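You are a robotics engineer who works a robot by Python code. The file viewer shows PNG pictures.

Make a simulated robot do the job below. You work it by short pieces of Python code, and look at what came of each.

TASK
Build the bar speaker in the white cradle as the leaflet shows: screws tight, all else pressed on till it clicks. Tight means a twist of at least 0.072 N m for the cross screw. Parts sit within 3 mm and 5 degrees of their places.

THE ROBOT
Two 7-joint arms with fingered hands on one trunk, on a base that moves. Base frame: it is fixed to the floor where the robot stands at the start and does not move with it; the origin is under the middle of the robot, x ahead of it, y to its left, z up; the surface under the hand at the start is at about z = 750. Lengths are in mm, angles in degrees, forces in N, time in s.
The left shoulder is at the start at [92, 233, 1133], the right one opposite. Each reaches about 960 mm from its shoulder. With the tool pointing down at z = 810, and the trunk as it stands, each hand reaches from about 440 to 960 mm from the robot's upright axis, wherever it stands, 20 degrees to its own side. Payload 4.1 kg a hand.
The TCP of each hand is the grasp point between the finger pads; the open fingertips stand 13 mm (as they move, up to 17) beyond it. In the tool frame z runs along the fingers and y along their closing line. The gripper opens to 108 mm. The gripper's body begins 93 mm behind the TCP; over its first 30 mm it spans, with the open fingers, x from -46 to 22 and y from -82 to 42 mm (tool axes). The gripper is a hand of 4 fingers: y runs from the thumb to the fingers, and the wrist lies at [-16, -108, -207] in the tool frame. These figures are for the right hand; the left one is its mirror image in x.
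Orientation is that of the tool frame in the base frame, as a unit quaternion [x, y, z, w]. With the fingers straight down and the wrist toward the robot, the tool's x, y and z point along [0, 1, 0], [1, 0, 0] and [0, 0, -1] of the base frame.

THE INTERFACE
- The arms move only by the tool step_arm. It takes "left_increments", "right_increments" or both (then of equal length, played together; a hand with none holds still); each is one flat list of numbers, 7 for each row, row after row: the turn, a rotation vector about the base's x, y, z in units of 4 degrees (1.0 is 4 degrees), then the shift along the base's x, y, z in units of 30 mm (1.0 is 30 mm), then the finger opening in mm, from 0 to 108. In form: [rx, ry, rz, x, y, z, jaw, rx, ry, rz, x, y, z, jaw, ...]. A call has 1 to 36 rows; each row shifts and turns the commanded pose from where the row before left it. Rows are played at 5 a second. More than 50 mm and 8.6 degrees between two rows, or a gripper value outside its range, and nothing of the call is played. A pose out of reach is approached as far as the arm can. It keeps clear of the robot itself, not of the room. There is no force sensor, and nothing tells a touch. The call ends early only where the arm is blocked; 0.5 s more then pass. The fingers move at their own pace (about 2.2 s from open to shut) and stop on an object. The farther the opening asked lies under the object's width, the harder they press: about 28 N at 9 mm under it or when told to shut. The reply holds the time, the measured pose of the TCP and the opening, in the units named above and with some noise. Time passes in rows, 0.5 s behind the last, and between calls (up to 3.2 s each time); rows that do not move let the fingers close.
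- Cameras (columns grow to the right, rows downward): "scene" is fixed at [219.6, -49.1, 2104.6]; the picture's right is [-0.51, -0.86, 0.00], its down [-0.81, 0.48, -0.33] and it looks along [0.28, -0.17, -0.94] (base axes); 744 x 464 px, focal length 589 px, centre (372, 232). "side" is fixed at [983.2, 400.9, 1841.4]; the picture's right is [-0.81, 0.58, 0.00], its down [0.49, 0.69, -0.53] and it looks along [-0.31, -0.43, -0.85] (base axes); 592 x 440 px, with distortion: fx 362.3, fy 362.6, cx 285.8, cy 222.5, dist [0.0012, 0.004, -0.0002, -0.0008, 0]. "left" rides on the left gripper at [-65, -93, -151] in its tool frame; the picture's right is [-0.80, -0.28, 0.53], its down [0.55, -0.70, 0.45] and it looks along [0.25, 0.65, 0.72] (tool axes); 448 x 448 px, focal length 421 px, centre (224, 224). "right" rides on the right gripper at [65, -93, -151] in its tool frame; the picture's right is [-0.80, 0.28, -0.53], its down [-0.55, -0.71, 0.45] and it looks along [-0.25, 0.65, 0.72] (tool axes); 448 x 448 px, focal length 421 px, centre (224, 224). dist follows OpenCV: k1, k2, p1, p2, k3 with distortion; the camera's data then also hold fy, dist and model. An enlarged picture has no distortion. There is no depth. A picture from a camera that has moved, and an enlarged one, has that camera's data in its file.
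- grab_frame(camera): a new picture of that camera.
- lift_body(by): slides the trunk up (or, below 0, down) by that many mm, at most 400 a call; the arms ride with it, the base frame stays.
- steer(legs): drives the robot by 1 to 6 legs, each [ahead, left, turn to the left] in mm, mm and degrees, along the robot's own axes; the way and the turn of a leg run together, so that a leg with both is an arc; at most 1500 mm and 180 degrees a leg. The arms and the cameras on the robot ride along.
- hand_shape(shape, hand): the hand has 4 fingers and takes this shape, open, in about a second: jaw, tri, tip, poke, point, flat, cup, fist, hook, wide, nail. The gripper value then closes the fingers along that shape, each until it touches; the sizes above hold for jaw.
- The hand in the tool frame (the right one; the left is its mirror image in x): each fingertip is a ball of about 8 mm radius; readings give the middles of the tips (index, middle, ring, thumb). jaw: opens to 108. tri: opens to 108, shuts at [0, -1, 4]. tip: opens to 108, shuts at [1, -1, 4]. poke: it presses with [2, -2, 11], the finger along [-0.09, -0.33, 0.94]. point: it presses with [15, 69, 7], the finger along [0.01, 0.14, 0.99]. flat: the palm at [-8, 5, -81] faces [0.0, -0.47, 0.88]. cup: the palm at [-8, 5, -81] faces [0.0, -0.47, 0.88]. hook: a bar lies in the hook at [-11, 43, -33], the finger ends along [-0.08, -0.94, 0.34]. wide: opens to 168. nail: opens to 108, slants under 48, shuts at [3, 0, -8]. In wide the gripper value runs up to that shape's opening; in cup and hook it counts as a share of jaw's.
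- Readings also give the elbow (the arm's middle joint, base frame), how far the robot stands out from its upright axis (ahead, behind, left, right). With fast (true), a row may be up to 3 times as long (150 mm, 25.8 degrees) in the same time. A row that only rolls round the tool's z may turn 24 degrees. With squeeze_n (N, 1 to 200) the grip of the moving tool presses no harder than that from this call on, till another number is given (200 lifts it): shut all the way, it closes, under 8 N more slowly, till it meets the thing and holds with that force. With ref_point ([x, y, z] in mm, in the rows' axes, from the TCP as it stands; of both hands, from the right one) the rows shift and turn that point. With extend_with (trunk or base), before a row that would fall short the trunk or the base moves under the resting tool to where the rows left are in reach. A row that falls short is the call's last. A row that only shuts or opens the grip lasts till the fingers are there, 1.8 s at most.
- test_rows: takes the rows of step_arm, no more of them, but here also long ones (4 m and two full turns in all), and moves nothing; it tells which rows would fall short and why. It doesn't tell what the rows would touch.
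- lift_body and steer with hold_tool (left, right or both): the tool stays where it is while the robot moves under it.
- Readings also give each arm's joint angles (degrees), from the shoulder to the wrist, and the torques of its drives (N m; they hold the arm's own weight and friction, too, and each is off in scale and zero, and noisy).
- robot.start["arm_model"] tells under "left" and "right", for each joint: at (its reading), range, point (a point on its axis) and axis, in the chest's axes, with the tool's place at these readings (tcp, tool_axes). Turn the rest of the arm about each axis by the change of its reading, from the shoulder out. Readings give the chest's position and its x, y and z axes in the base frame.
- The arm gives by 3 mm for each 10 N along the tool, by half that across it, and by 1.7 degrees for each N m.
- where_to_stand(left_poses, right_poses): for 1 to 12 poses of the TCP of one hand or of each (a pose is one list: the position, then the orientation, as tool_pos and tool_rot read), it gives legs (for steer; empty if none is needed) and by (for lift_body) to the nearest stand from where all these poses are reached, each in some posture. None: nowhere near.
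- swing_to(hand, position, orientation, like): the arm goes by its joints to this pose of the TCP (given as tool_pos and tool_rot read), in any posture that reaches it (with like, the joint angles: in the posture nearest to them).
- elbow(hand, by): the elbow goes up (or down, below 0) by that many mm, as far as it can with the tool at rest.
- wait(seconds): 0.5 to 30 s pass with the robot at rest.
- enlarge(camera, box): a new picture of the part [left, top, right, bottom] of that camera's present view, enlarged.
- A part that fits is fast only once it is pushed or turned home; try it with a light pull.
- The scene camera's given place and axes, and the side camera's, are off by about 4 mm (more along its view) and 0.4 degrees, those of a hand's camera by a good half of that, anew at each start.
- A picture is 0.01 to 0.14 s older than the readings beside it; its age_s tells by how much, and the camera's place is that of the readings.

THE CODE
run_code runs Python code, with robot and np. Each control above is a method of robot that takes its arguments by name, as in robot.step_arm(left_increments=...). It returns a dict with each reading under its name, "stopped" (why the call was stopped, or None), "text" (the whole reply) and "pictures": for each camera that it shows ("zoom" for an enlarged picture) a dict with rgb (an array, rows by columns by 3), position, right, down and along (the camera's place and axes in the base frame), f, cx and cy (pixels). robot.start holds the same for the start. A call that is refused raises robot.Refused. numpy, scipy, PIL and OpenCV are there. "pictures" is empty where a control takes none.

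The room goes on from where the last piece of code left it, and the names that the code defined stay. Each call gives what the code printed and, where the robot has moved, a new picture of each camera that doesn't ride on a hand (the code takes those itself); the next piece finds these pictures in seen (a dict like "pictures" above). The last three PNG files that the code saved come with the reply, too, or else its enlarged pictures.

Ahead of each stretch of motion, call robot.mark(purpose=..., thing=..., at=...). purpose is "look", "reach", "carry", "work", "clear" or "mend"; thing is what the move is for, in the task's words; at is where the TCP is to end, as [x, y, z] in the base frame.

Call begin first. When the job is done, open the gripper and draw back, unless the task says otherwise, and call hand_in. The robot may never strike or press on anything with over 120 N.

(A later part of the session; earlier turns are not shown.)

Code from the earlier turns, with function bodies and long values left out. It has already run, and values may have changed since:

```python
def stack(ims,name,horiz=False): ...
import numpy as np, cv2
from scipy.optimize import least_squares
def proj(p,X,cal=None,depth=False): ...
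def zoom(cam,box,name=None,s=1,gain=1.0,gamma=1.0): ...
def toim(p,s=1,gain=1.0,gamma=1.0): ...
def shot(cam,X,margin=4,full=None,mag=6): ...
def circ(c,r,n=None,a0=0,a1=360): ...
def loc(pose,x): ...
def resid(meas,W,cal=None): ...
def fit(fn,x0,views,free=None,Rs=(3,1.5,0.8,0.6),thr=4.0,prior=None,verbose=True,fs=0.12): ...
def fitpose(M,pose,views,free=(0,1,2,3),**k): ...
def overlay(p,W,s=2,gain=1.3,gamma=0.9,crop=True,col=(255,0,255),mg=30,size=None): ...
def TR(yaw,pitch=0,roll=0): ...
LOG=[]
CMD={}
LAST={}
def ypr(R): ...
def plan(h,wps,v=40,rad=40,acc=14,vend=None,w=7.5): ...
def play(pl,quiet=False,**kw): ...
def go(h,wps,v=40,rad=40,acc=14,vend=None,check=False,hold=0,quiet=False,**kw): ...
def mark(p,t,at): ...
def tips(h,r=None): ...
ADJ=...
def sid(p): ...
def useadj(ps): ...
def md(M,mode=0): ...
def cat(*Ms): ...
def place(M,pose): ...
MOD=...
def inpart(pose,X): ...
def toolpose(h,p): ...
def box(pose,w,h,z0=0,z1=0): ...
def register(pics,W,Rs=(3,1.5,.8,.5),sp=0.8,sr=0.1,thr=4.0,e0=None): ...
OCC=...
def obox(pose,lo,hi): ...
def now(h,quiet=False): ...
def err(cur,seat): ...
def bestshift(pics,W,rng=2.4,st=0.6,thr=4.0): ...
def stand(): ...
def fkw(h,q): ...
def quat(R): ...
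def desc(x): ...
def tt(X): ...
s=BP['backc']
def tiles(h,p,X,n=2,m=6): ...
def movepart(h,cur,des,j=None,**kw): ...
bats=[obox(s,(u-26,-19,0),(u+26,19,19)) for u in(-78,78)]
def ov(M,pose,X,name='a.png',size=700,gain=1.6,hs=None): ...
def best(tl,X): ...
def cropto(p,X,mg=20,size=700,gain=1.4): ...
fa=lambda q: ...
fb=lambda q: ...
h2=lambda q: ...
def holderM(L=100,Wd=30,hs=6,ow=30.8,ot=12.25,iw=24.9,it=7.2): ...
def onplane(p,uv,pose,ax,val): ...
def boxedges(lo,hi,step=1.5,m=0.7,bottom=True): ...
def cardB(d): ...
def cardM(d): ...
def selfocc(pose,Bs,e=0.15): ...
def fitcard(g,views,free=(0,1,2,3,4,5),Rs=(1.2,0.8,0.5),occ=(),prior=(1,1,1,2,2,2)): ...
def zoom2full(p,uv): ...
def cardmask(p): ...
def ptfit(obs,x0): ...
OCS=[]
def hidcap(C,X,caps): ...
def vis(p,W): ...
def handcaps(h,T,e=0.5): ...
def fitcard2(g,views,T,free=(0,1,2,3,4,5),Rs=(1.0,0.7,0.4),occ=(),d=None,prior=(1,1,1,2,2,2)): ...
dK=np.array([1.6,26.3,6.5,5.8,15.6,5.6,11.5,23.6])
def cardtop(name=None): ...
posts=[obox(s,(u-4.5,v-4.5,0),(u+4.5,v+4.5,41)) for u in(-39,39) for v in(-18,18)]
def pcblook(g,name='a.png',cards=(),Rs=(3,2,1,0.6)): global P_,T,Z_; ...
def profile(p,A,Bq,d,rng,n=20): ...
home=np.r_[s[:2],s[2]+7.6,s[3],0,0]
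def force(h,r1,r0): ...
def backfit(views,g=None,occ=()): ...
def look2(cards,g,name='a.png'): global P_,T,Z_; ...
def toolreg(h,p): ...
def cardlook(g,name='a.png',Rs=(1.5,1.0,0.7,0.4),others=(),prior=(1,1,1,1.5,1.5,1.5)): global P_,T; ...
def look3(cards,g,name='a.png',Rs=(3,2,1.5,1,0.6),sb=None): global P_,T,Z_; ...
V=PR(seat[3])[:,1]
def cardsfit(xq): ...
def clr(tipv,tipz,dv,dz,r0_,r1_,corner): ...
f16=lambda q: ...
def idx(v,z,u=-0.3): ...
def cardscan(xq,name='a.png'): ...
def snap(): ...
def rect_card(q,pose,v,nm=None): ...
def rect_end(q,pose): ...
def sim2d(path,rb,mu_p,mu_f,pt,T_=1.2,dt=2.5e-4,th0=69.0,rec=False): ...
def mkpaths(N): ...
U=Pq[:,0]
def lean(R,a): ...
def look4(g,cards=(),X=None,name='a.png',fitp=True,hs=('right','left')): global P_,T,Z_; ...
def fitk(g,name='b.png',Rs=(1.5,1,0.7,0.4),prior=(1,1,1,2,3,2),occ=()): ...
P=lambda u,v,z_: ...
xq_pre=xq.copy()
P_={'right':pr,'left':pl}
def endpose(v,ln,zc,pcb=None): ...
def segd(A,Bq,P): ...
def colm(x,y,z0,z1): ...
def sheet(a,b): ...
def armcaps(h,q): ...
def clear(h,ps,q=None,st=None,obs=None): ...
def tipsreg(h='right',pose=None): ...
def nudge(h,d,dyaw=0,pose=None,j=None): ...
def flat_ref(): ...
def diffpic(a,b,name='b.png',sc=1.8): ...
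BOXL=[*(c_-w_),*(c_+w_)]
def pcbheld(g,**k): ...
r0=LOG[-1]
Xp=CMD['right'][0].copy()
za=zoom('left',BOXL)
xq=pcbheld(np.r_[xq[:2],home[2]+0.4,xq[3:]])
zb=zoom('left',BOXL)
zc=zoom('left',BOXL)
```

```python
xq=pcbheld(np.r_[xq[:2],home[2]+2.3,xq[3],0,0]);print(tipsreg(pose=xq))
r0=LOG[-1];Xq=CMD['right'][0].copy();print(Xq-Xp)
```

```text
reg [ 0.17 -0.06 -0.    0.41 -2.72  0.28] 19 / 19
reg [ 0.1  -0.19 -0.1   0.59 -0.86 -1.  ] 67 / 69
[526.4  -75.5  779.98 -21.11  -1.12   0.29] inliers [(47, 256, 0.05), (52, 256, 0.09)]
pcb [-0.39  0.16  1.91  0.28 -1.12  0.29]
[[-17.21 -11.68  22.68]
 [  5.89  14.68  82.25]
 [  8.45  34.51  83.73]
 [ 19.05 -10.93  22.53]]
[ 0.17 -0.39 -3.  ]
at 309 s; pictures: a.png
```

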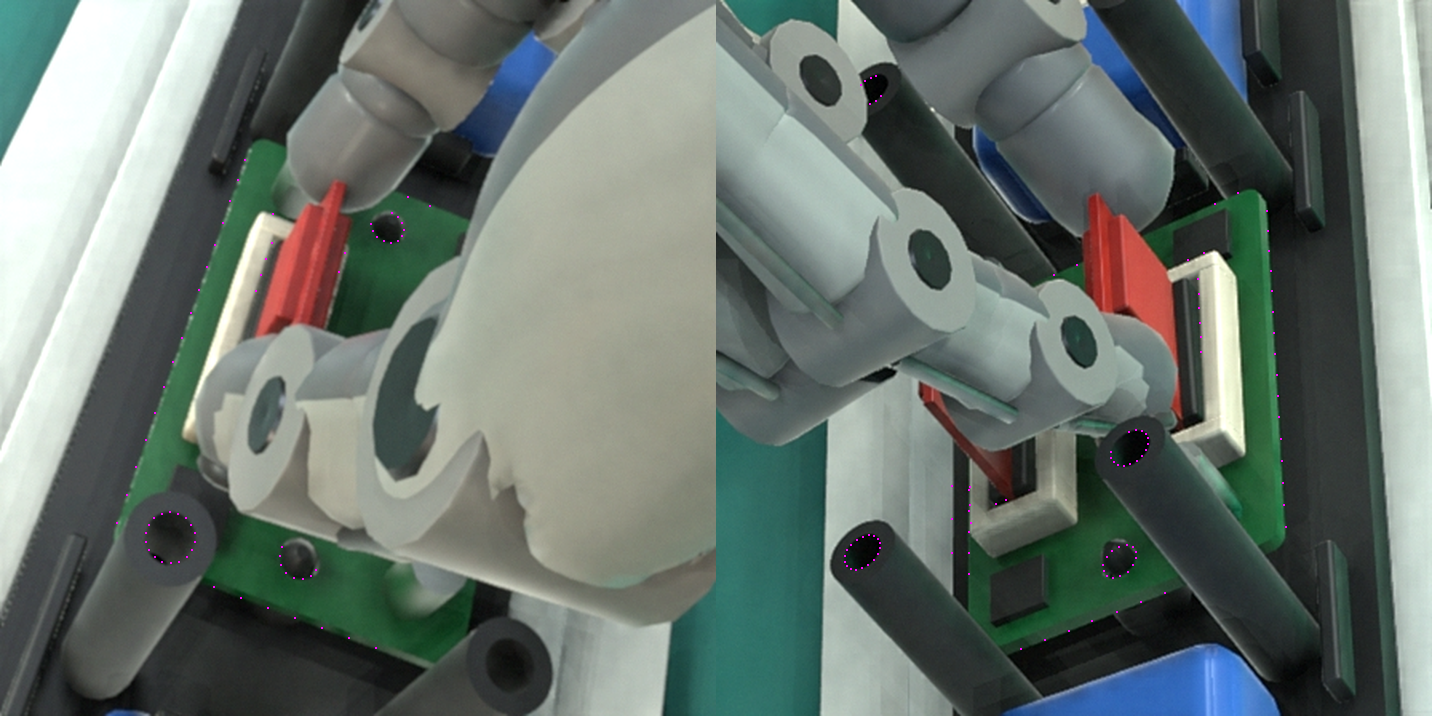

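```python
go('right',[(Xq+[0,0,-2.7],None,None)],v=1.5,squeeze_n=6)
print(force('right',LAST,r0))
xq=pcbheld(np.r_[xq[:2],home[2]+0.5,xq[3],0,0]);print(tipsreg(pose=xq))
```

```text
right t 310.0 pos [517.8 -69.2 804.8] ypr [66.75 -1.76 17.15] err [1.39 0.52 1.16] w 18.6
   tips [[0.8, 17.1, 4.8], [-9.3, -1.4, -63.3], [-27.4, -4.2, -70.2], [-1.3, -18.7, 2.9]] q [67.2, 11.5, -70.0, 72.7, 90.3, -50.4, -11.0] chest 1193.6
[ 0.42  0.37 -1.28]
reg [ 0.03 -0.01  0.03 -1.07 -2.45  0.74] 24 / 24
reg [ 0.09 -0.08 -0.04  0.71 -0.83 -1.07] 57 / 65
[526.55 -75.77 779.18 -21.42   0.54  -0.02] inliers [(50, 256, 0.1), (52, 256, 0.07)]
pcb [-0.2   0.4   1.11 -0.03  0.54 -0.02]
[[-17.   -11.82  22.04]
 [  4.41  17.9   83.2 ]
 [  7.85  37.14  84.16]
 [ 18.89 -10.37  22.07]]
at 310 s; pictures: scene, side, a.png
```

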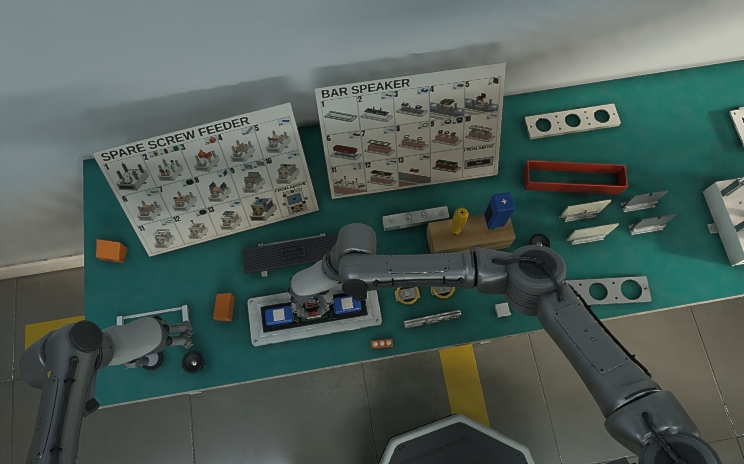

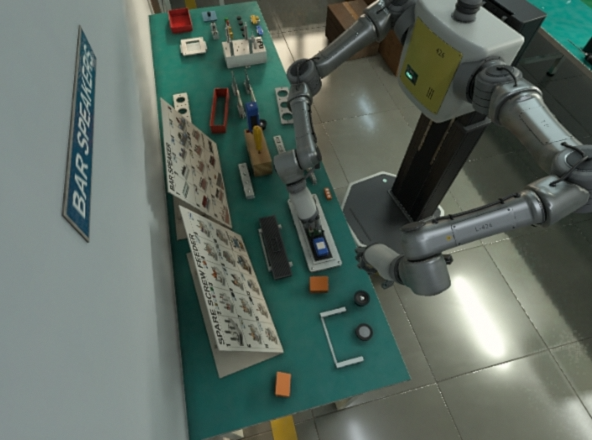

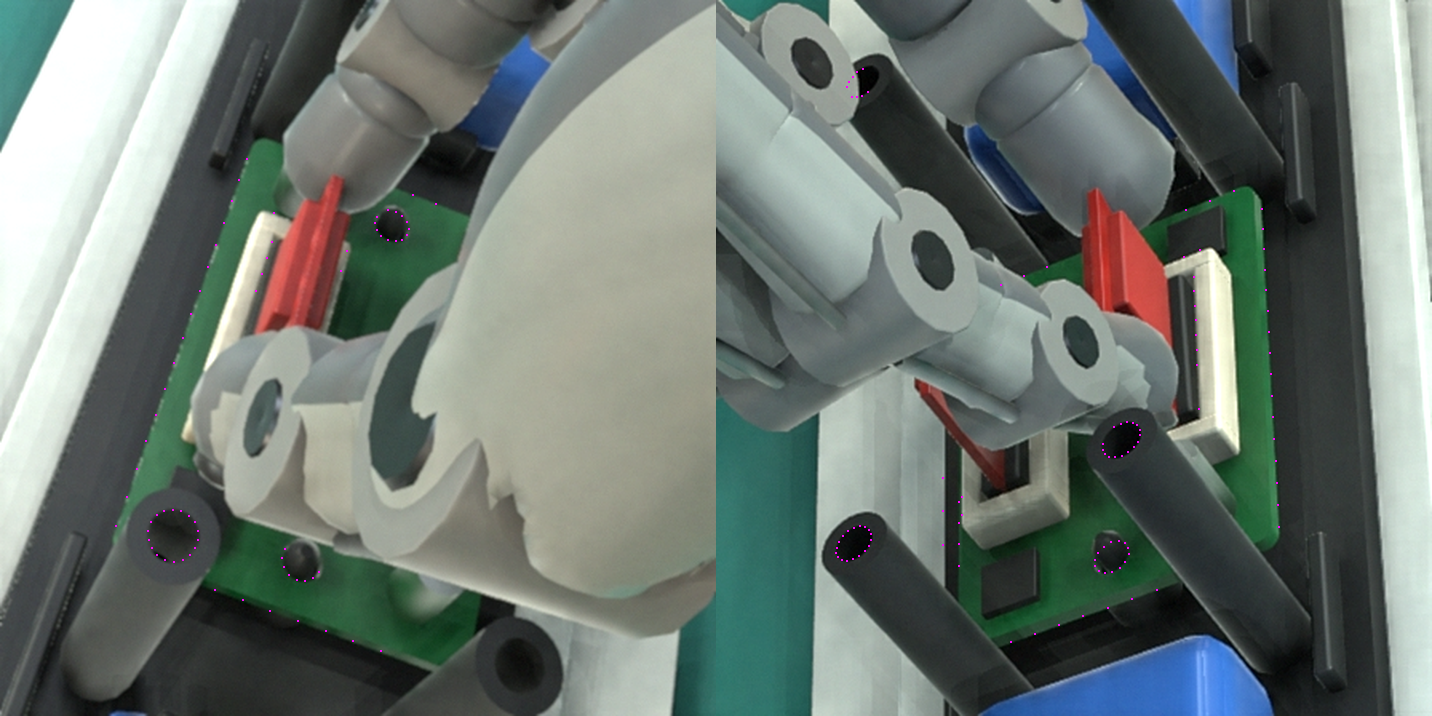

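```python
go('right',[(Xq+0.7*V+[0,0,-8],None,None)],v=1.5,squeeze_n=11,hold=1)
print(force('right',LAST,r0))
xq=pcbheld(np.r_[xq[:2],home[2],xq[3],0.5,0]);print(tipsreg(pose=xq))
zb=zoom('left',BOXL)
```

```text
right t 311.5 pos [519.  -70.3 801.4] ypr [66.73 -1.84 17.29] err [ 1.94 -0.33  3.06] w 17.2
   tips [[1.3, 16.6, 4.4], [-9.3, -1.4, -63.3], [-26.7, -5.1, -70.8], [-1.1, -18.0, 3.1]] q [67.0, 11.1, -69.8, 71.9, 90.5, -50.4, -11.7] chest 1193.1
[-2.11  1.47 -8.09]
reg [-0.02 -0.16  0.    1.09 -2.13  0.04] 49 / 52
reg [ 0.03 -0.13 -0.11 -0.95 -0.81 -0.05] 70 / 76
[526.94 -75.77 775.89 -20.05   1.82   3.25] inliers [(14, 256, 0.12), (25, 256, 0.03)]
pcb [-0.34  0.75 -2.18  1.34  1.82  3.25]
[[-20.08 -11.21  19.35]
 [ -1.99  19.88  80.39]
 [  2.72  38.53  81.93]
 [ 14.59 -10.45  20.75]]
at 312 s; pictures: scene, side, a.png
```

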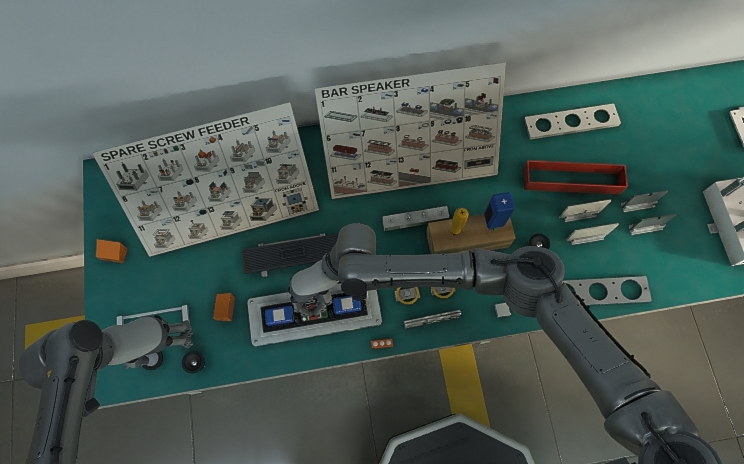

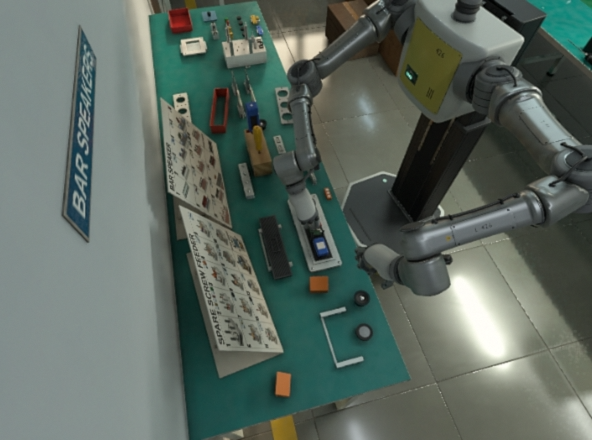

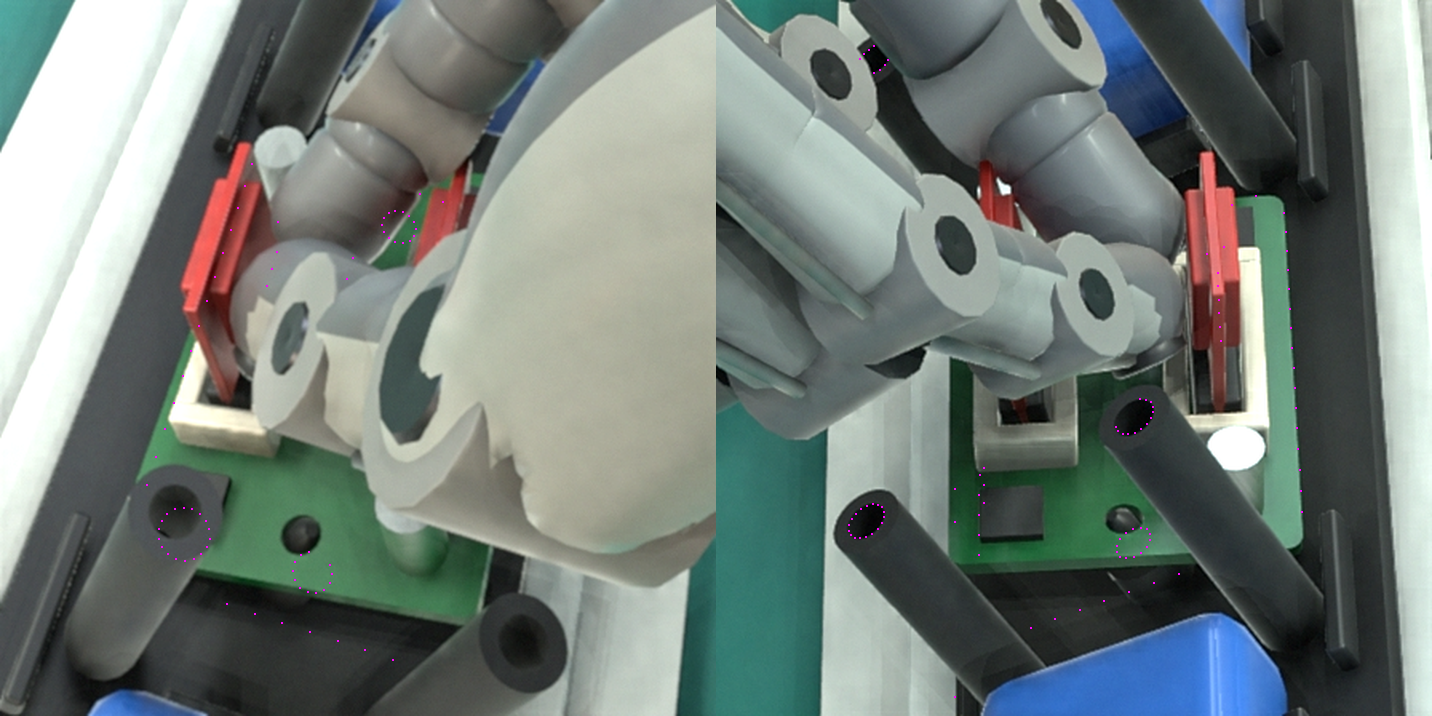

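```python
pr=now('right');pl=now('left')
print(LAST['t'],LAST['right_gripper_width'],LAST['right_fingertips'],LAST['right_tool_pos'],CMD['right'][0],force('right',LAST,r0))
qr=shot('right',box(home,80,64,-8,30),full=pr);ql=shot('left',box(home,80,64,-8,30),full=pl)
stack([toim(qr,1.8,1.8),toim(ql,1.8,1.8)],'a.png',True)
```

```text
now right [518.53 -70.28 800.34] [66.74 -1.78 17.32] cam-read [-0.93  0.04 -2.12] now-cmd [ 1.47 -0.31  2.  ]
now left [561.47 211.34 964.52] [-90.07  -0.11  -0.23] cam-read [ 1.74  1.27 -0.17] now-cmd [-0.97  0.49 -1.13]
311.5 17.2 [[1.3, 16.6, 4.4], [-9.3, -1.4, -63.3], [-26.7, -5.1, -70.8], [-1.1, -18.0, 3.1]] [519.0, -70.3, 801.4] [517.06 -69.97 798.34] [-2.11  1.47 -8.09]
at 312 s; pictures: a.png
```

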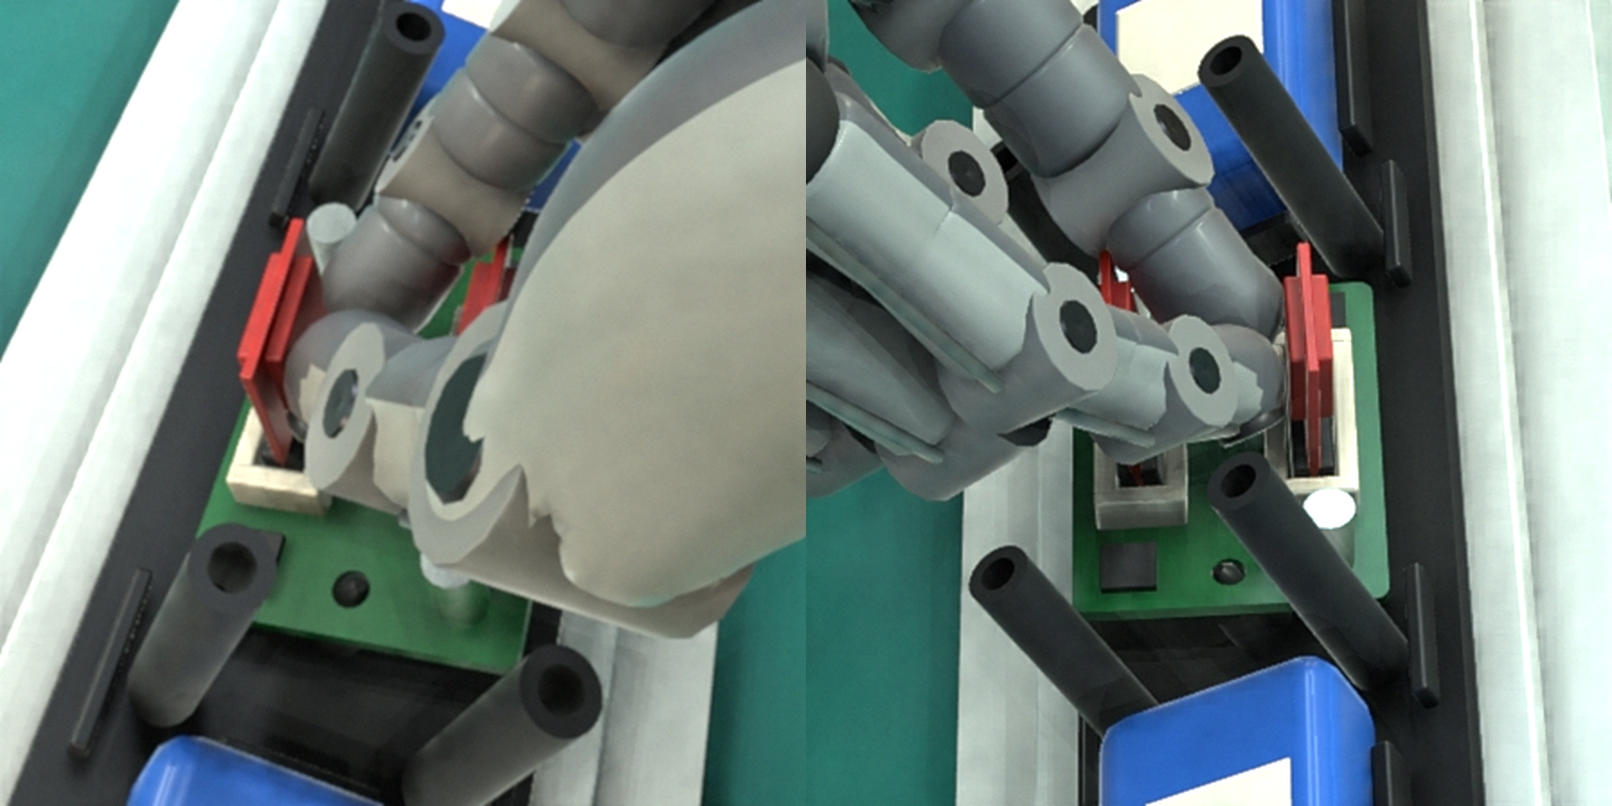

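```python
zr=tiles('right',pr,box(s,260,90,-10,42),3);zl=tiles('left',pl,box(s,260,90,-10,60),2)
T=toolpose('right',pr)
tp0=LAST['right_fingertips'];LAST['right_fingertips']=[[0,6,4],tp0[1],tp0[2],[0,-7,3]]
OCS[:]=handcaps('right',T,2);W=place(MOD['posts'],s)
for pics in(zr+[pr,qr],zl+[pl,ql]):
    OCC[:]=bats+posts+[obox(home,(-31,-25,-3),(31,25,30))];e=register(pics,W,e0=bestshift(pics,W),Rs=(1.5,1,0.6,0.4),sp=1.2);ADJ[sid(pics[0])]=e;useadj(pics)
T=toolreg('right',qr)
for a,dz in((22,3),(26,4),(30,5)):
    g2=np.r_[loc(home,(0,0,dz)),home[3],a,0]
    OCC[:]=[obox(np.r_[loc(g2,(0,v,0)),g2[3:]],(-12,-3,0),(12,3,26.5)) for v in(-12,12)]+posts
    x=fitpose(MOD['pcb'],g2,[[qr],[ql]],free=range(6),Rs=(2.5,1.5,1,0.6));print(a,err(x,home))
    if a==26:xt=x
stack([overlay(q,cat(place(MOD['pcb'],xt),place(MOD['posts'],s),*[place(MOD['card'],np.r_[loc(xt,(0,v,0.4)),xt[3:]]) for v in(-12,12)]),s=1.8,crop=False,gain=1.8) for q in(qr,ql)],'a.png',True);OCC[:]=[];OCS[:]=[]
print('tips in home',tipsreg(pose=home)[[0,3]],'in pcb',tipsreg(pose=xt)[[0,3]])
for yy in (19.5,21):
  LAST['right_fingertips']=[[1,yy-0.5,3.7],tp0[1],tp0[2],[-1.2,-yy-0.5,3.1]]
  for c in handcaps('right',T,0):
        d=min(segd(c[0],c[1],loc(s,np.c_[np.full(20,a),np.full(20,b),np.linspace(0,42,20)])).min() for a in(-39,39) for b in(-18,18))-4.5-c[2]
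        if d<3:print(yy,'  ',inpart(home,c[0]).round(1),inpart(home,c[1]).round(1),round(d,1))
LAST['right_fingertips']=tp0
```

```text
reg [-0.03 -0.19  0.01  1.06 -2.14  0.13] 55 / 60
reg [-0.01 -0.14 -0.09 -1.04 -0.79 -0.26] 70 / 72
[525.91 -74.96 780.75 -20.8   25.49   3.45] inliers [(12, 256, 0.2), (54, 256, 0.04)]
22 [-0.71 -0.5   2.68  0.59 25.49  3.45]
[525.83 -75.11 780.81 -20.87  25.55   2.92] inliers [(14, 256, 0.16), (51, 256, 0.04)]
26 [-0.55 -0.52  2.74  0.52 25.55  2.92]
[525.9  -74.96 780.75 -20.81  25.57   3.44] inliers [(12, 256, 0.18), (51, 256, 0.04)]
30 [-0.71 -0.51  2.68  0.57 25.57  3.44]
tips in home [[-6.8  -8.66 17.73]
 [ 6.23 -8.79 18.27]] in pcb [[-7.14 -0.91 16.67]
 [ 5.84 -0.75 17.91]]
19.5    [-28.7  -4.5  32.9] [-28.7  -4.5  32.9] 1.5
19.5    [29.3 -5.  38.4] [29.4  0.8 36.7] 1.7
21    [-30.2  -4.5  32.9] [-30.2  -4.5  32.9] 0.6
21    [-30.2  -4.5  32.9] [-42.1   0.5  61.8] 2.5
21    [30.8 -5.  38.4] [30.9  0.7 36.6] 0.9
at 312 s; pictures: a.png
```

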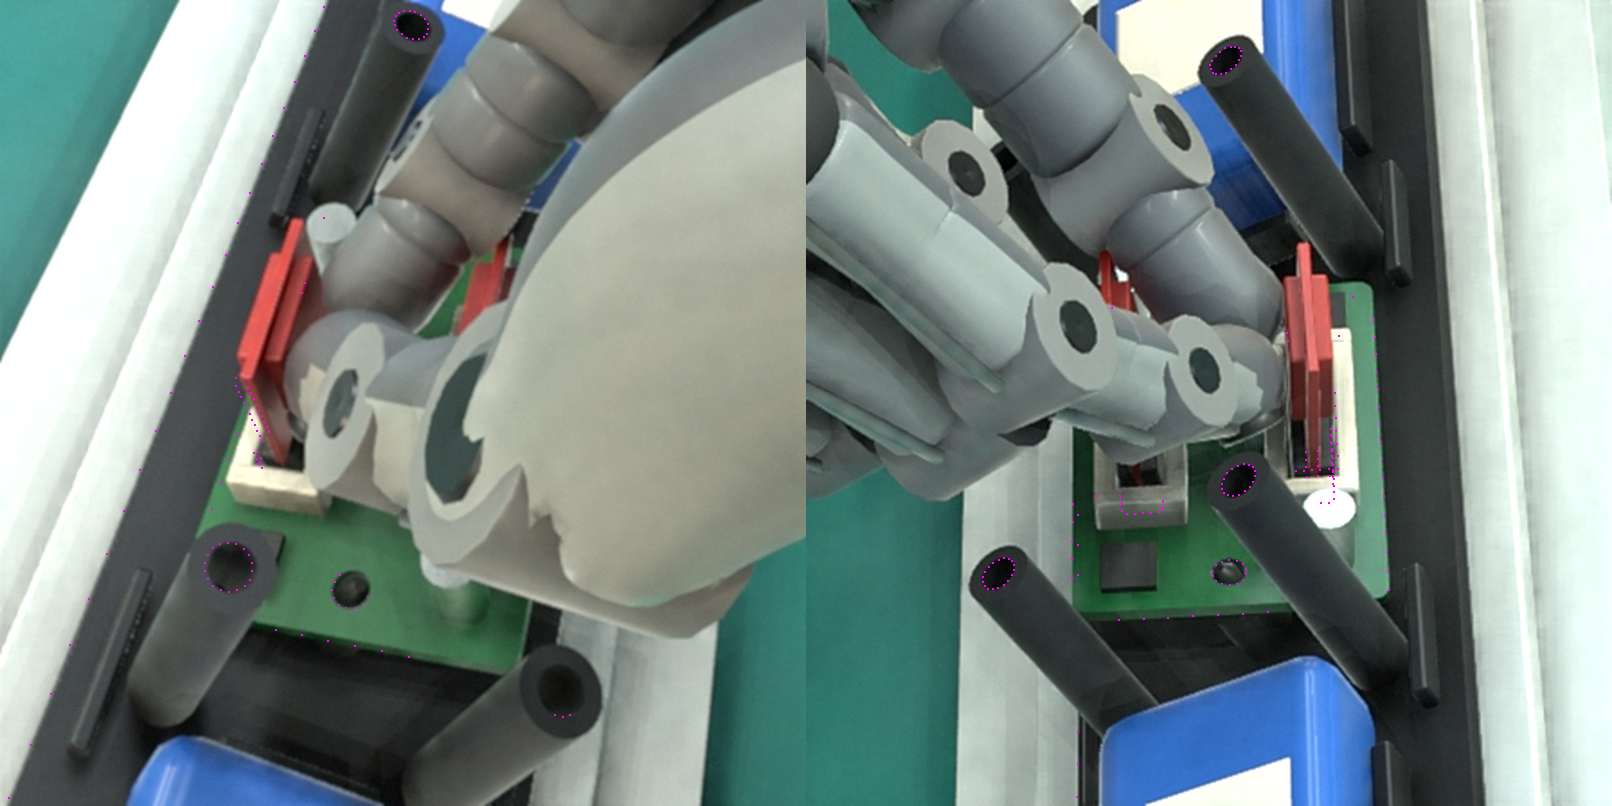

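```python
c1=np.r_[loc(xt,(0,12,0)),xt[3:]]
q1=shot('left',box(c1,30,20,0,27),full=pl);q2=shot('right',box(c1,30,20,0,27),full=pr);useadj([q1,q2])
ims=[]
for q in(q1,q2):
    ims.append(overlay(q,place(cat(boxedges((-12,-0.8,6),(12,0.8,27),step=1.0)),c1)[:,:6],s=1.9,crop=False,gain=2.4))
stack(ims,'a.png',True)
print(dK,cardB(dK))
```

```text
[ 1.6 26.3  6.5  5.8 15.6  5.6 11.5 23.6] [((-12, np.float64(-0.8), np.float64(6.5)), (12, np.float64(0.8), np.float64(26.3))), ((-12, np.float64(-2.9), 0), (12, np.float64(2.9), np.float64(6.5))), ((np.float64(-7.8), np.float64(-2.8), np.float64(11.5)), (np.float64(7.8), np.float64(2.8), np.float64(23.6)))]
at 312 s; pictures: a.png
```

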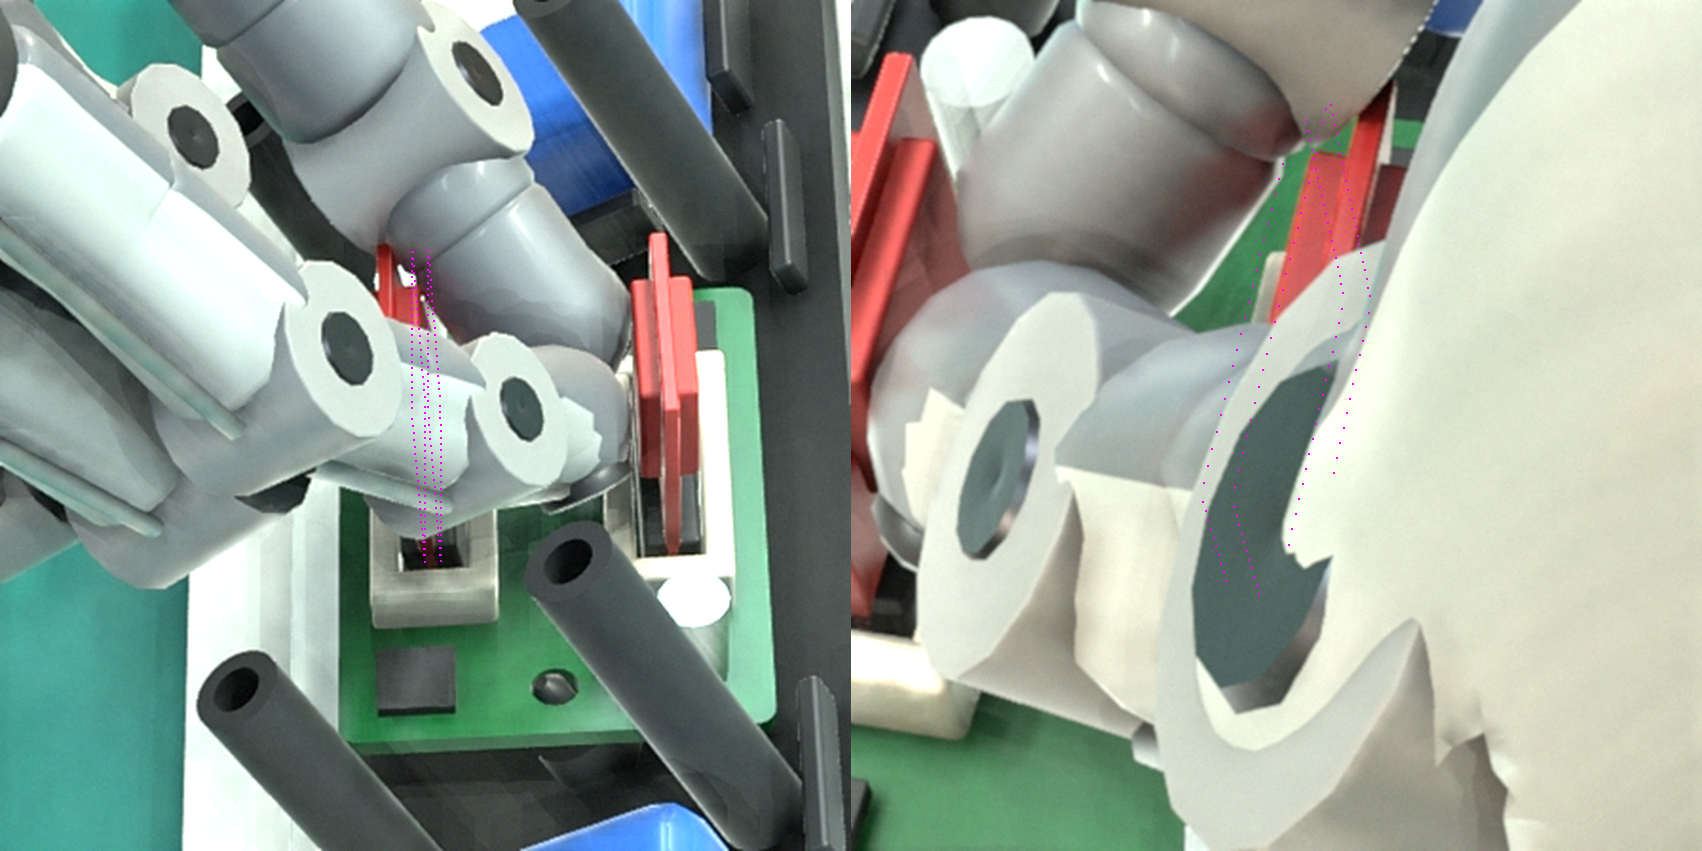

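```python
Tn=T;X,R,J=CMD['right']
mid=Tn[0]+Tn[1]@np.array([0,-0.6,3.6]);print(inpart(home,mid))
Rg=TR(s[3]+90,-2,0)
def aim(tgt,Rn,j,off=np.array([0,-0.6,3.6]),h='right'):
    """command that brings the tool point off to tgt with the axes Rn, from the registered pose T"""
    X,R,J=CMD[h];Xn=np.asarray(tgt)-Rn@off;return Xn+(X-T[0]),Rn@T[1].T@R,j
w1=aim(loc(home,(0,-0.5,19)),Rg,0);w2=(w1[0],w1[1],11)
print(w1[0]-X,ypr(w1[1]))
mark('mend','green PCB',w1[0])
ps=plan('right',[w1],v=1.6,w=2.2)+plan('right',[w1],v=1.6,w=2.2)[-1:]
ps[-1]=(ps[-1][0],ps[-1][1],11)
print(len(ps))
play({'right':ps},squeeze_n=3)
xq=pcbheld(home+[0,0,1.3,0,0,0]);print(tipsreg(pose=xq)[[0,3]])
```

```text
[-0.19 -8.76 17.9 ]
[ 6.62 -2.78  1.26] [68.76 -1.94  0.09]
197
right t 353.0 pos [517.6 -70.1 797.9] ypr [69.37 -2.35  0.54] err [-6.08  2.65 -1.7 ] w 8.9
   tips [[0.9, 12.9, 3.7], [-10.3, -3.7, -51.4], [-26.8, -7.2, -60.0], [-0.7, -13.7, 4.0]] q [66.3, 14.4, -76.9, 84.7, 66.3, -44.4, 1.4] chest 1193.7
reg [-0.04 -0.   -0.01 -1.38 -2.16 -1.23] 14 / 15
reg [ 0.03 -0.15 -0.13 -0.15 -0.32 -0.71] 62 / 64
[527.05 -76.76 778.75 -19.49  -3.83   2.69] inliers [(15, 256, 0.14), (14, 256, 0.21)]
pcb [ 0.55  1.22  0.68  1.89 -3.83  2.69]
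[[-15.78 -13.54  15.2 ]
 [ 10.85 -12.42  15.18]]
at 353 s; pictures: scene, side, a.png
```

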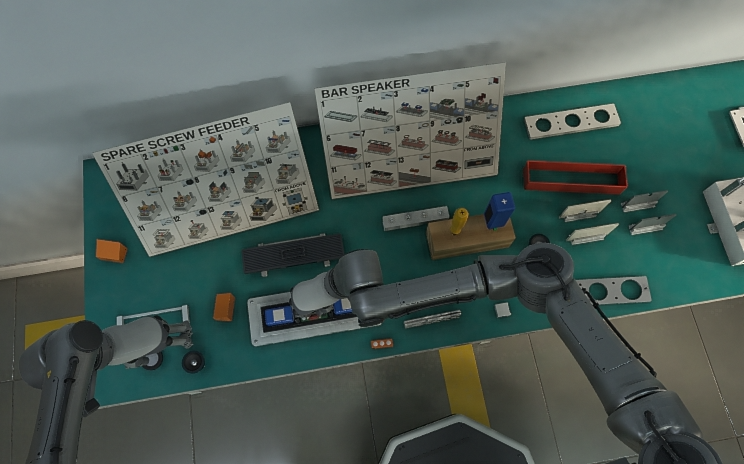

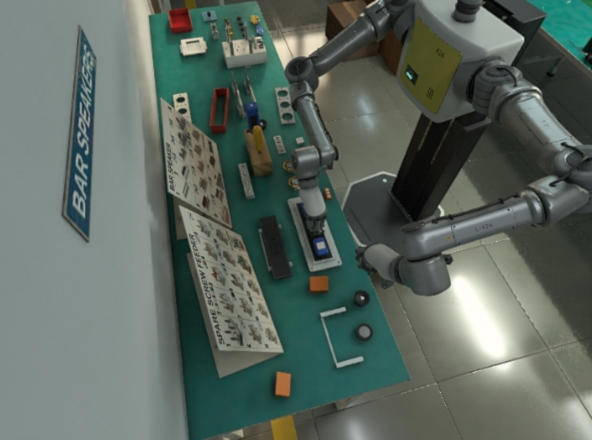

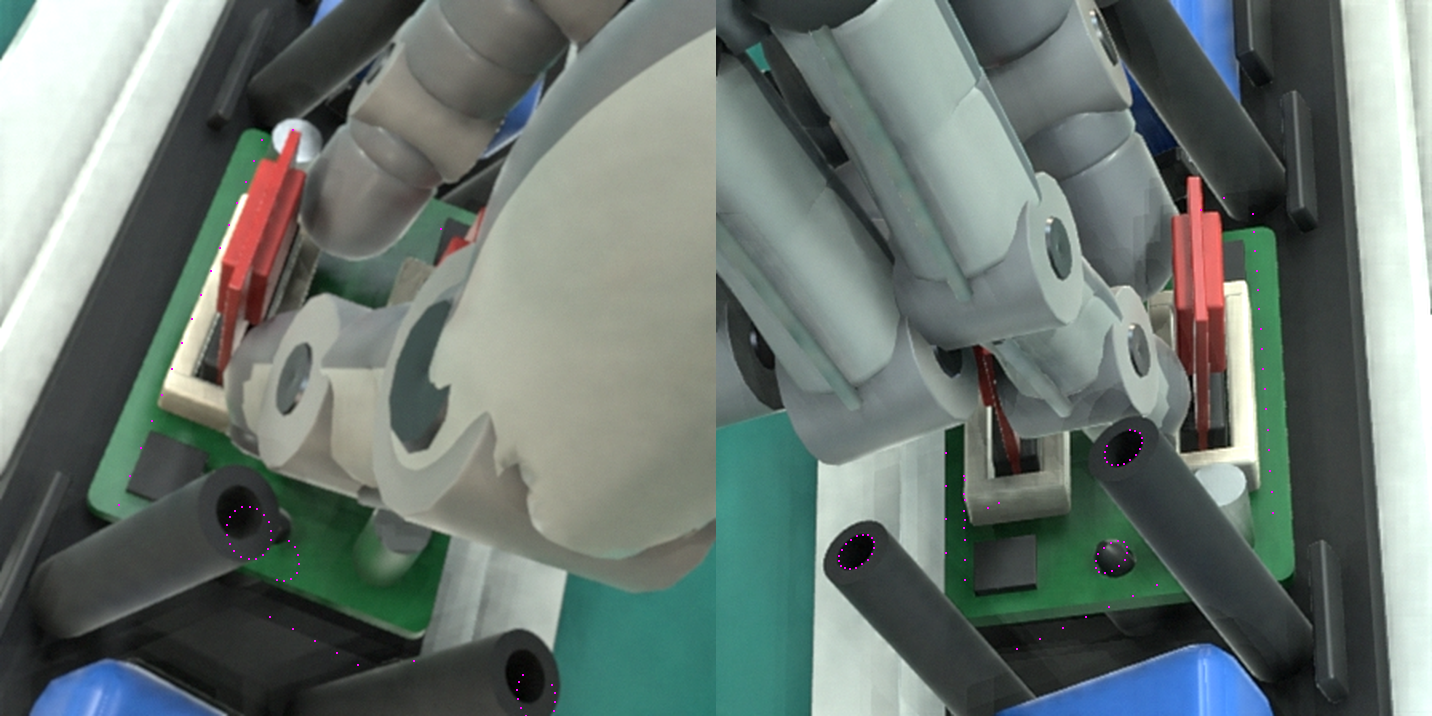

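```python
print(robot.test_rows(right_increments=[0,0,0,0,0,0,11])['text'])
print(tips('right').round(1))
def pcbany(gs,name='a.png',Rs=(2.5,1.5,1,0.6)):
    global P_,T,Z_
    pr=now('right',True);pl=now('left',True);P_={'right':pr,'left':pl};T=toolpose('right',pr)
    zr=tiles('right',pr,box(s,260,90,-10,42),3);zl=tiles('left',pl,box(s,260,90,-10,60),2);Z_={'right':zr,'left':zl}
    qr=shot('right',box(home,80,64,-8,30),full=pr);ql=shot('left',box(home,80,64,-8,30),full=pl);Z_['q']=(qr,ql)
    OCS[:]=handcaps('right',T,2);W=place(MOD['posts'],s)
    for pics in(zr+[pr,qr],zl+[pl,ql]):
        OCC[:]=bats+posts+[obox(home,(-31,-25,-3),(31,25,30))];e=register(pics,W,e0=bestshift(pics,W),Rs=(1.5,1,0.6,0.4),sp=1.2);ADJ[sid(pics[0])]=e;useadj(pics)
    T=toolreg('right',qr);o=[]
    for g2 in gs:
        OCC[:]=[obox(np.r_[loc(g2,(0,v,0)),g2[3:]],(-12,-3,0),(12,3,26.5)) for v in(-12,12)]+posts
        x,ms=fit(lambda x,i:place(MOD['pcb'],x),g2,[[qr],[ql]],range(6),Rs=Rs,verbose=False);n=sum((np.abs(resid(m,place(MOD['pcb'],x)))<0.25).sum() for m in ms);o.append((n,x));print(n,err(x,home))
    x=max(o,key=lambda a:a[0])[1]
    stack([overlay(q,cat(place(MOD['pcb'],x),W),s=1.8,crop=False,gain=1.8) for q in(qr,ql)],name,True);OCC[:]=[];OCS[:]=[]
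    return x
xt=pcbany([np.r_[loc(home,(0,0,1+a*0.05)),home[3],a,0] for a in(14,18,22,26)])
print('tips in home',tipsreg(pose=home)[[0,3]],'in pcb',tipsreg(pose=xt)[[0,3]])
```

```text
every row is in reach
right fingertips at the last pose, as now bent (base frame): [[522.0, -57.0, 795.0], [526.0, -79.0, 849.0], [541.0, -89.0, 858.0], [513.0, -83.0, 794.0]]
[[521.3 -57.6 794.7]
 [525.7 -79.3 849. ]
 [539.8 -88.8 857.3]
 [513.5 -83.  793.3]]
reg [-0.04  0.   -0.01 -1.36 -2.14 -1.24] 14 / 15
reg [ 0.06 -0.07 -0.09 -0.09 -0.89 -1.1 ] 53 / 55
57 [-0.16 -0.14  1.35 -0.08 18.94  0.  ]
58 [-0.17 -0.14  1.34 -0.07 18.89  0.02]
60 [-1.44 -0.75  2.7  -0.01 19.51 -0.05]
52 [-1.46 -0.76  2.7   0.   19.39  0.01]
tips in home [[-14.08 -11.74  17.47]
 [ 12.46  -9.79  16.12]] in pcb [[-12.62  -5.42  17.61]
 [ 13.92  -4.04  15.66]]
at 353 s; pictures: scene, side, a.png
```

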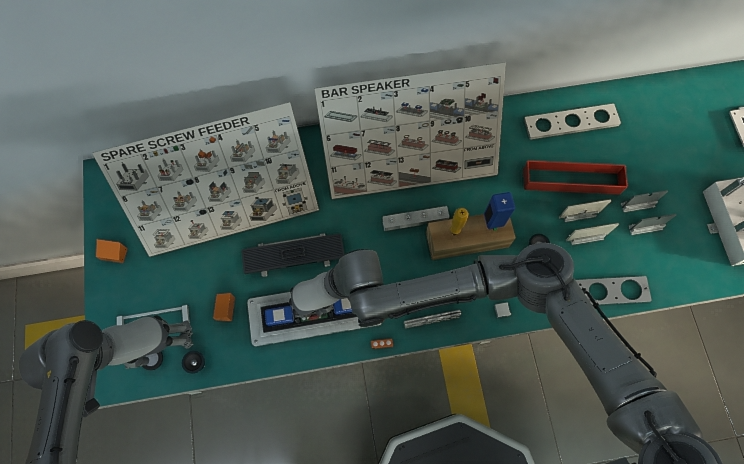

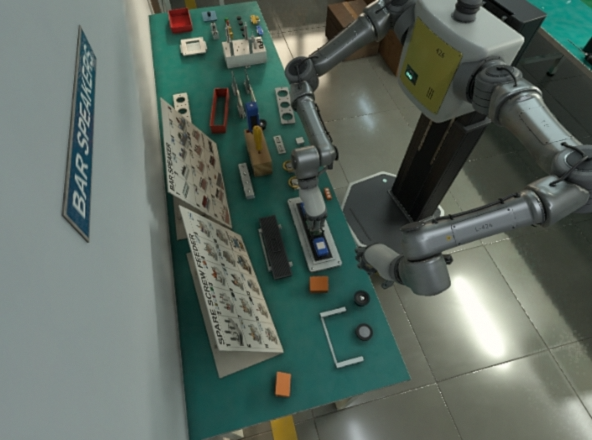

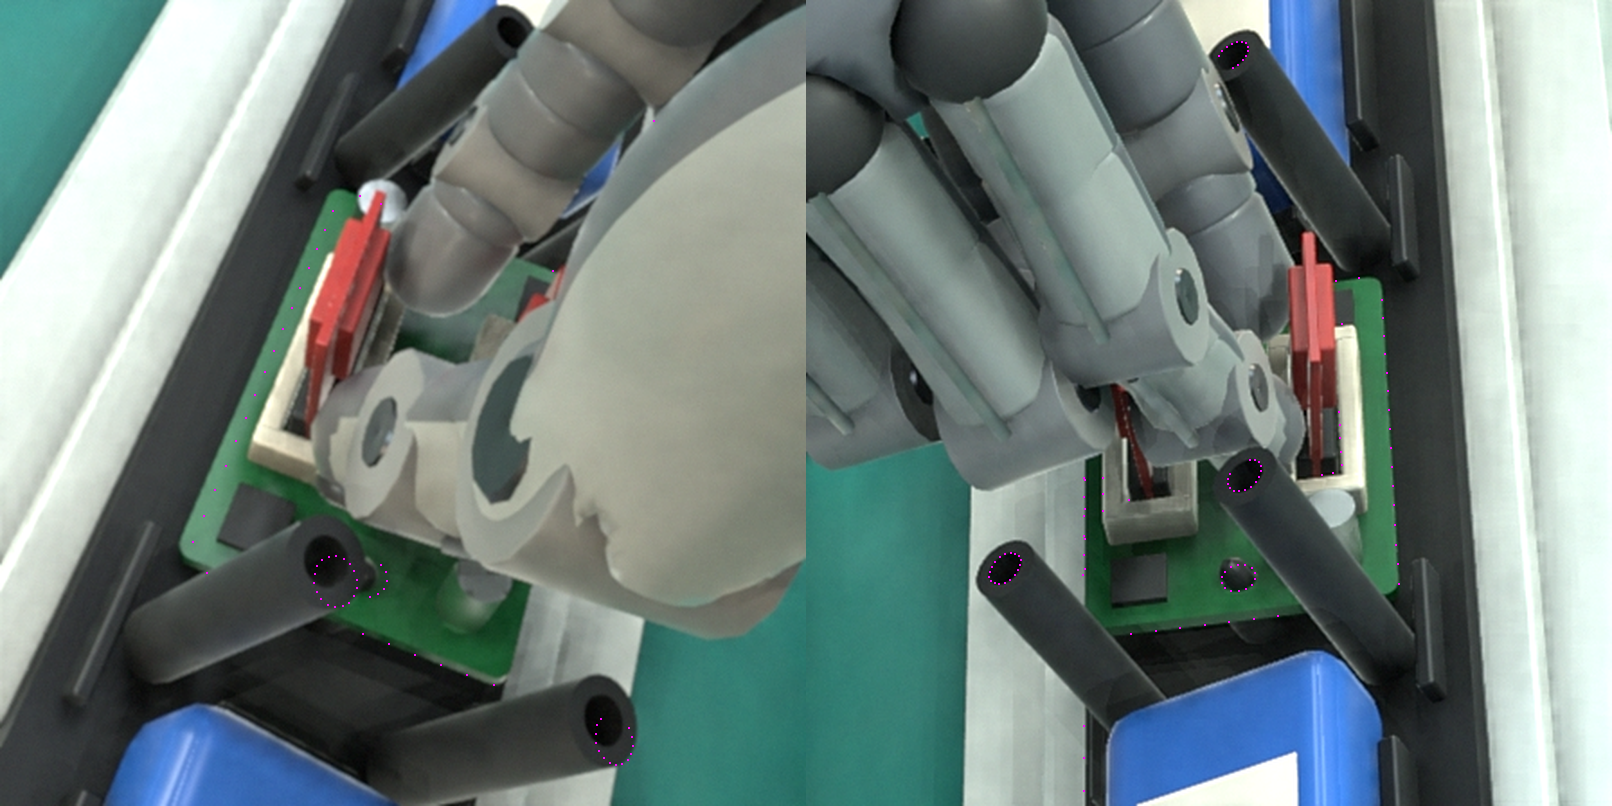

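```python
CMD['right']=(np.array([517.06,-69.97,798.34]),CMD['right'][1],11)
qr,ql=Z_['q']
def regpts(pics,q,obs,pose=None,e0=None):
    pose=s if pose is None else pose
    def f(e):
        q['adj']=e;q['pivot']=q['position']+190*q['along']
        return np.r_[np.concatenate([(proj(q,loc(pose,X))-uv)*0.15/0.2 for uv,X in obs]),e/[.1,.1,.1,1.5,1.5,1.5]]
    e=least_squares(f,np.zeros(6)).x;print(e,f(e)[:-6]);return e
e=regpts(None,qr,[(np.array([325,556])/1.8,(-39,-18,42.03)),(np.array([605,720])/1.8,(-39,18,42.03)),(np.array([513,30])/1.8,(39,-18,42.03))])
qr['adj']=e;T=toolreg('right',qr);print(tipsreg(pose=home)[[0,3]])
print(MOD['posts'].shape,np.unique(MOD['posts'][:,2].round(1)))
```

```text
[  2.02  -1.48   3.17 -92.22 -53.67 133.8 ] [  66.9  -119.6    -3.5  -154.34  -53.95  216.59]
[[ 65.27 -76.52 152.06]
 [ 91.58 -73.08 149.61]]
(180, 7) [ 0. 42.]
at 353 s; pictures: none, as the robot has not moved
```

```python
e=regpts(None,qr,[(np.array([325,556])/1.8,(39,-18,42.03)),(np.array([605,720])/1.8,(39,18,42.03)),(np.array([513,30])/1.8,(-39,-18,42.03))])
qr['adj']=e;T=toolreg('right',qr);print(tipsreg(pose=home)[[0,3]])
MOD['posts2']=cat(MOD['posts'],*[md(circ((a,b,42.03),4.5,24)) for a in(-39,39) for b in(-18,18)])
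def regposts(pics,occ,e0=None,rng=4.2):
    W=place(MOD['posts2'],s);OCC[:]=bats+posts+list(occ)
    e=register(pics,W,e0=bestshift(pics,W,rng=rng,st=0.6) if e0 is None else e0,Rs=(1.0,0.6,0.4),sp=1.5);ADJ[sid(pics[0])]=e;useadj(pics);return e
OCS[:]=handcaps('right',T,1)
regposts(Z_['right']+[P_['right'],qr],[obox(home,(-31,-25,-3),(31,25,30))]);T=toolreg('right',qr);print(tipsreg(pose=home)[[0,3]])
g2=np.r_[loc(home,(0,0,1.4)),home[3],19,0];OCC[:]=[obox(np.r_[loc(g2,(0,v,0)),g2[3:]],(-12,-3,0),(12,3,26.5)) for v in(-12,12)]+posts
xt=fitpose(MOD['pcb'],g2,[[qr],[ql]],free=range(6),Rs=(1.5,1,0.6));print(err(xt,home),tipsreg(pose=xt)[[0,3]])
stack([overlay(q,cat(place(MOD['pcb'],xt),place(MOD['posts2'],s)),s=1.8,crop=False,gain=1.8) for q in(qr,ql)],'a.png',True);OCC[:]=[];OCS[:]=[]
```

```text
[ 0.01 -0.    0.03 -0.08 -4.13 -1.42] [ 0.36  1.28 -0.27 -0.58 -0.23 -0.4 ]
[[-12.72  -9.8   17.28]
 [ 13.82  -7.83  15.9 ]]
reg [ 0.06 -0.03  0.09 -0.44 -4.01 -0.92] 42 / 44
[[-12.74 -10.17  17.76]
 [ 13.8   -8.17  16.36]]
[526.01 -75.18 779.72 -21.31  18.51   0.14] inliers [(36, 256, 0.11), (56, 256, 0.06)]
[-0.54 -0.32  1.65  0.08 18.51  0.14] [[-12.26  -4.21  18.37]
 [ 14.29  -2.78  16.48]]
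at 353 s; pictures: a.png
```

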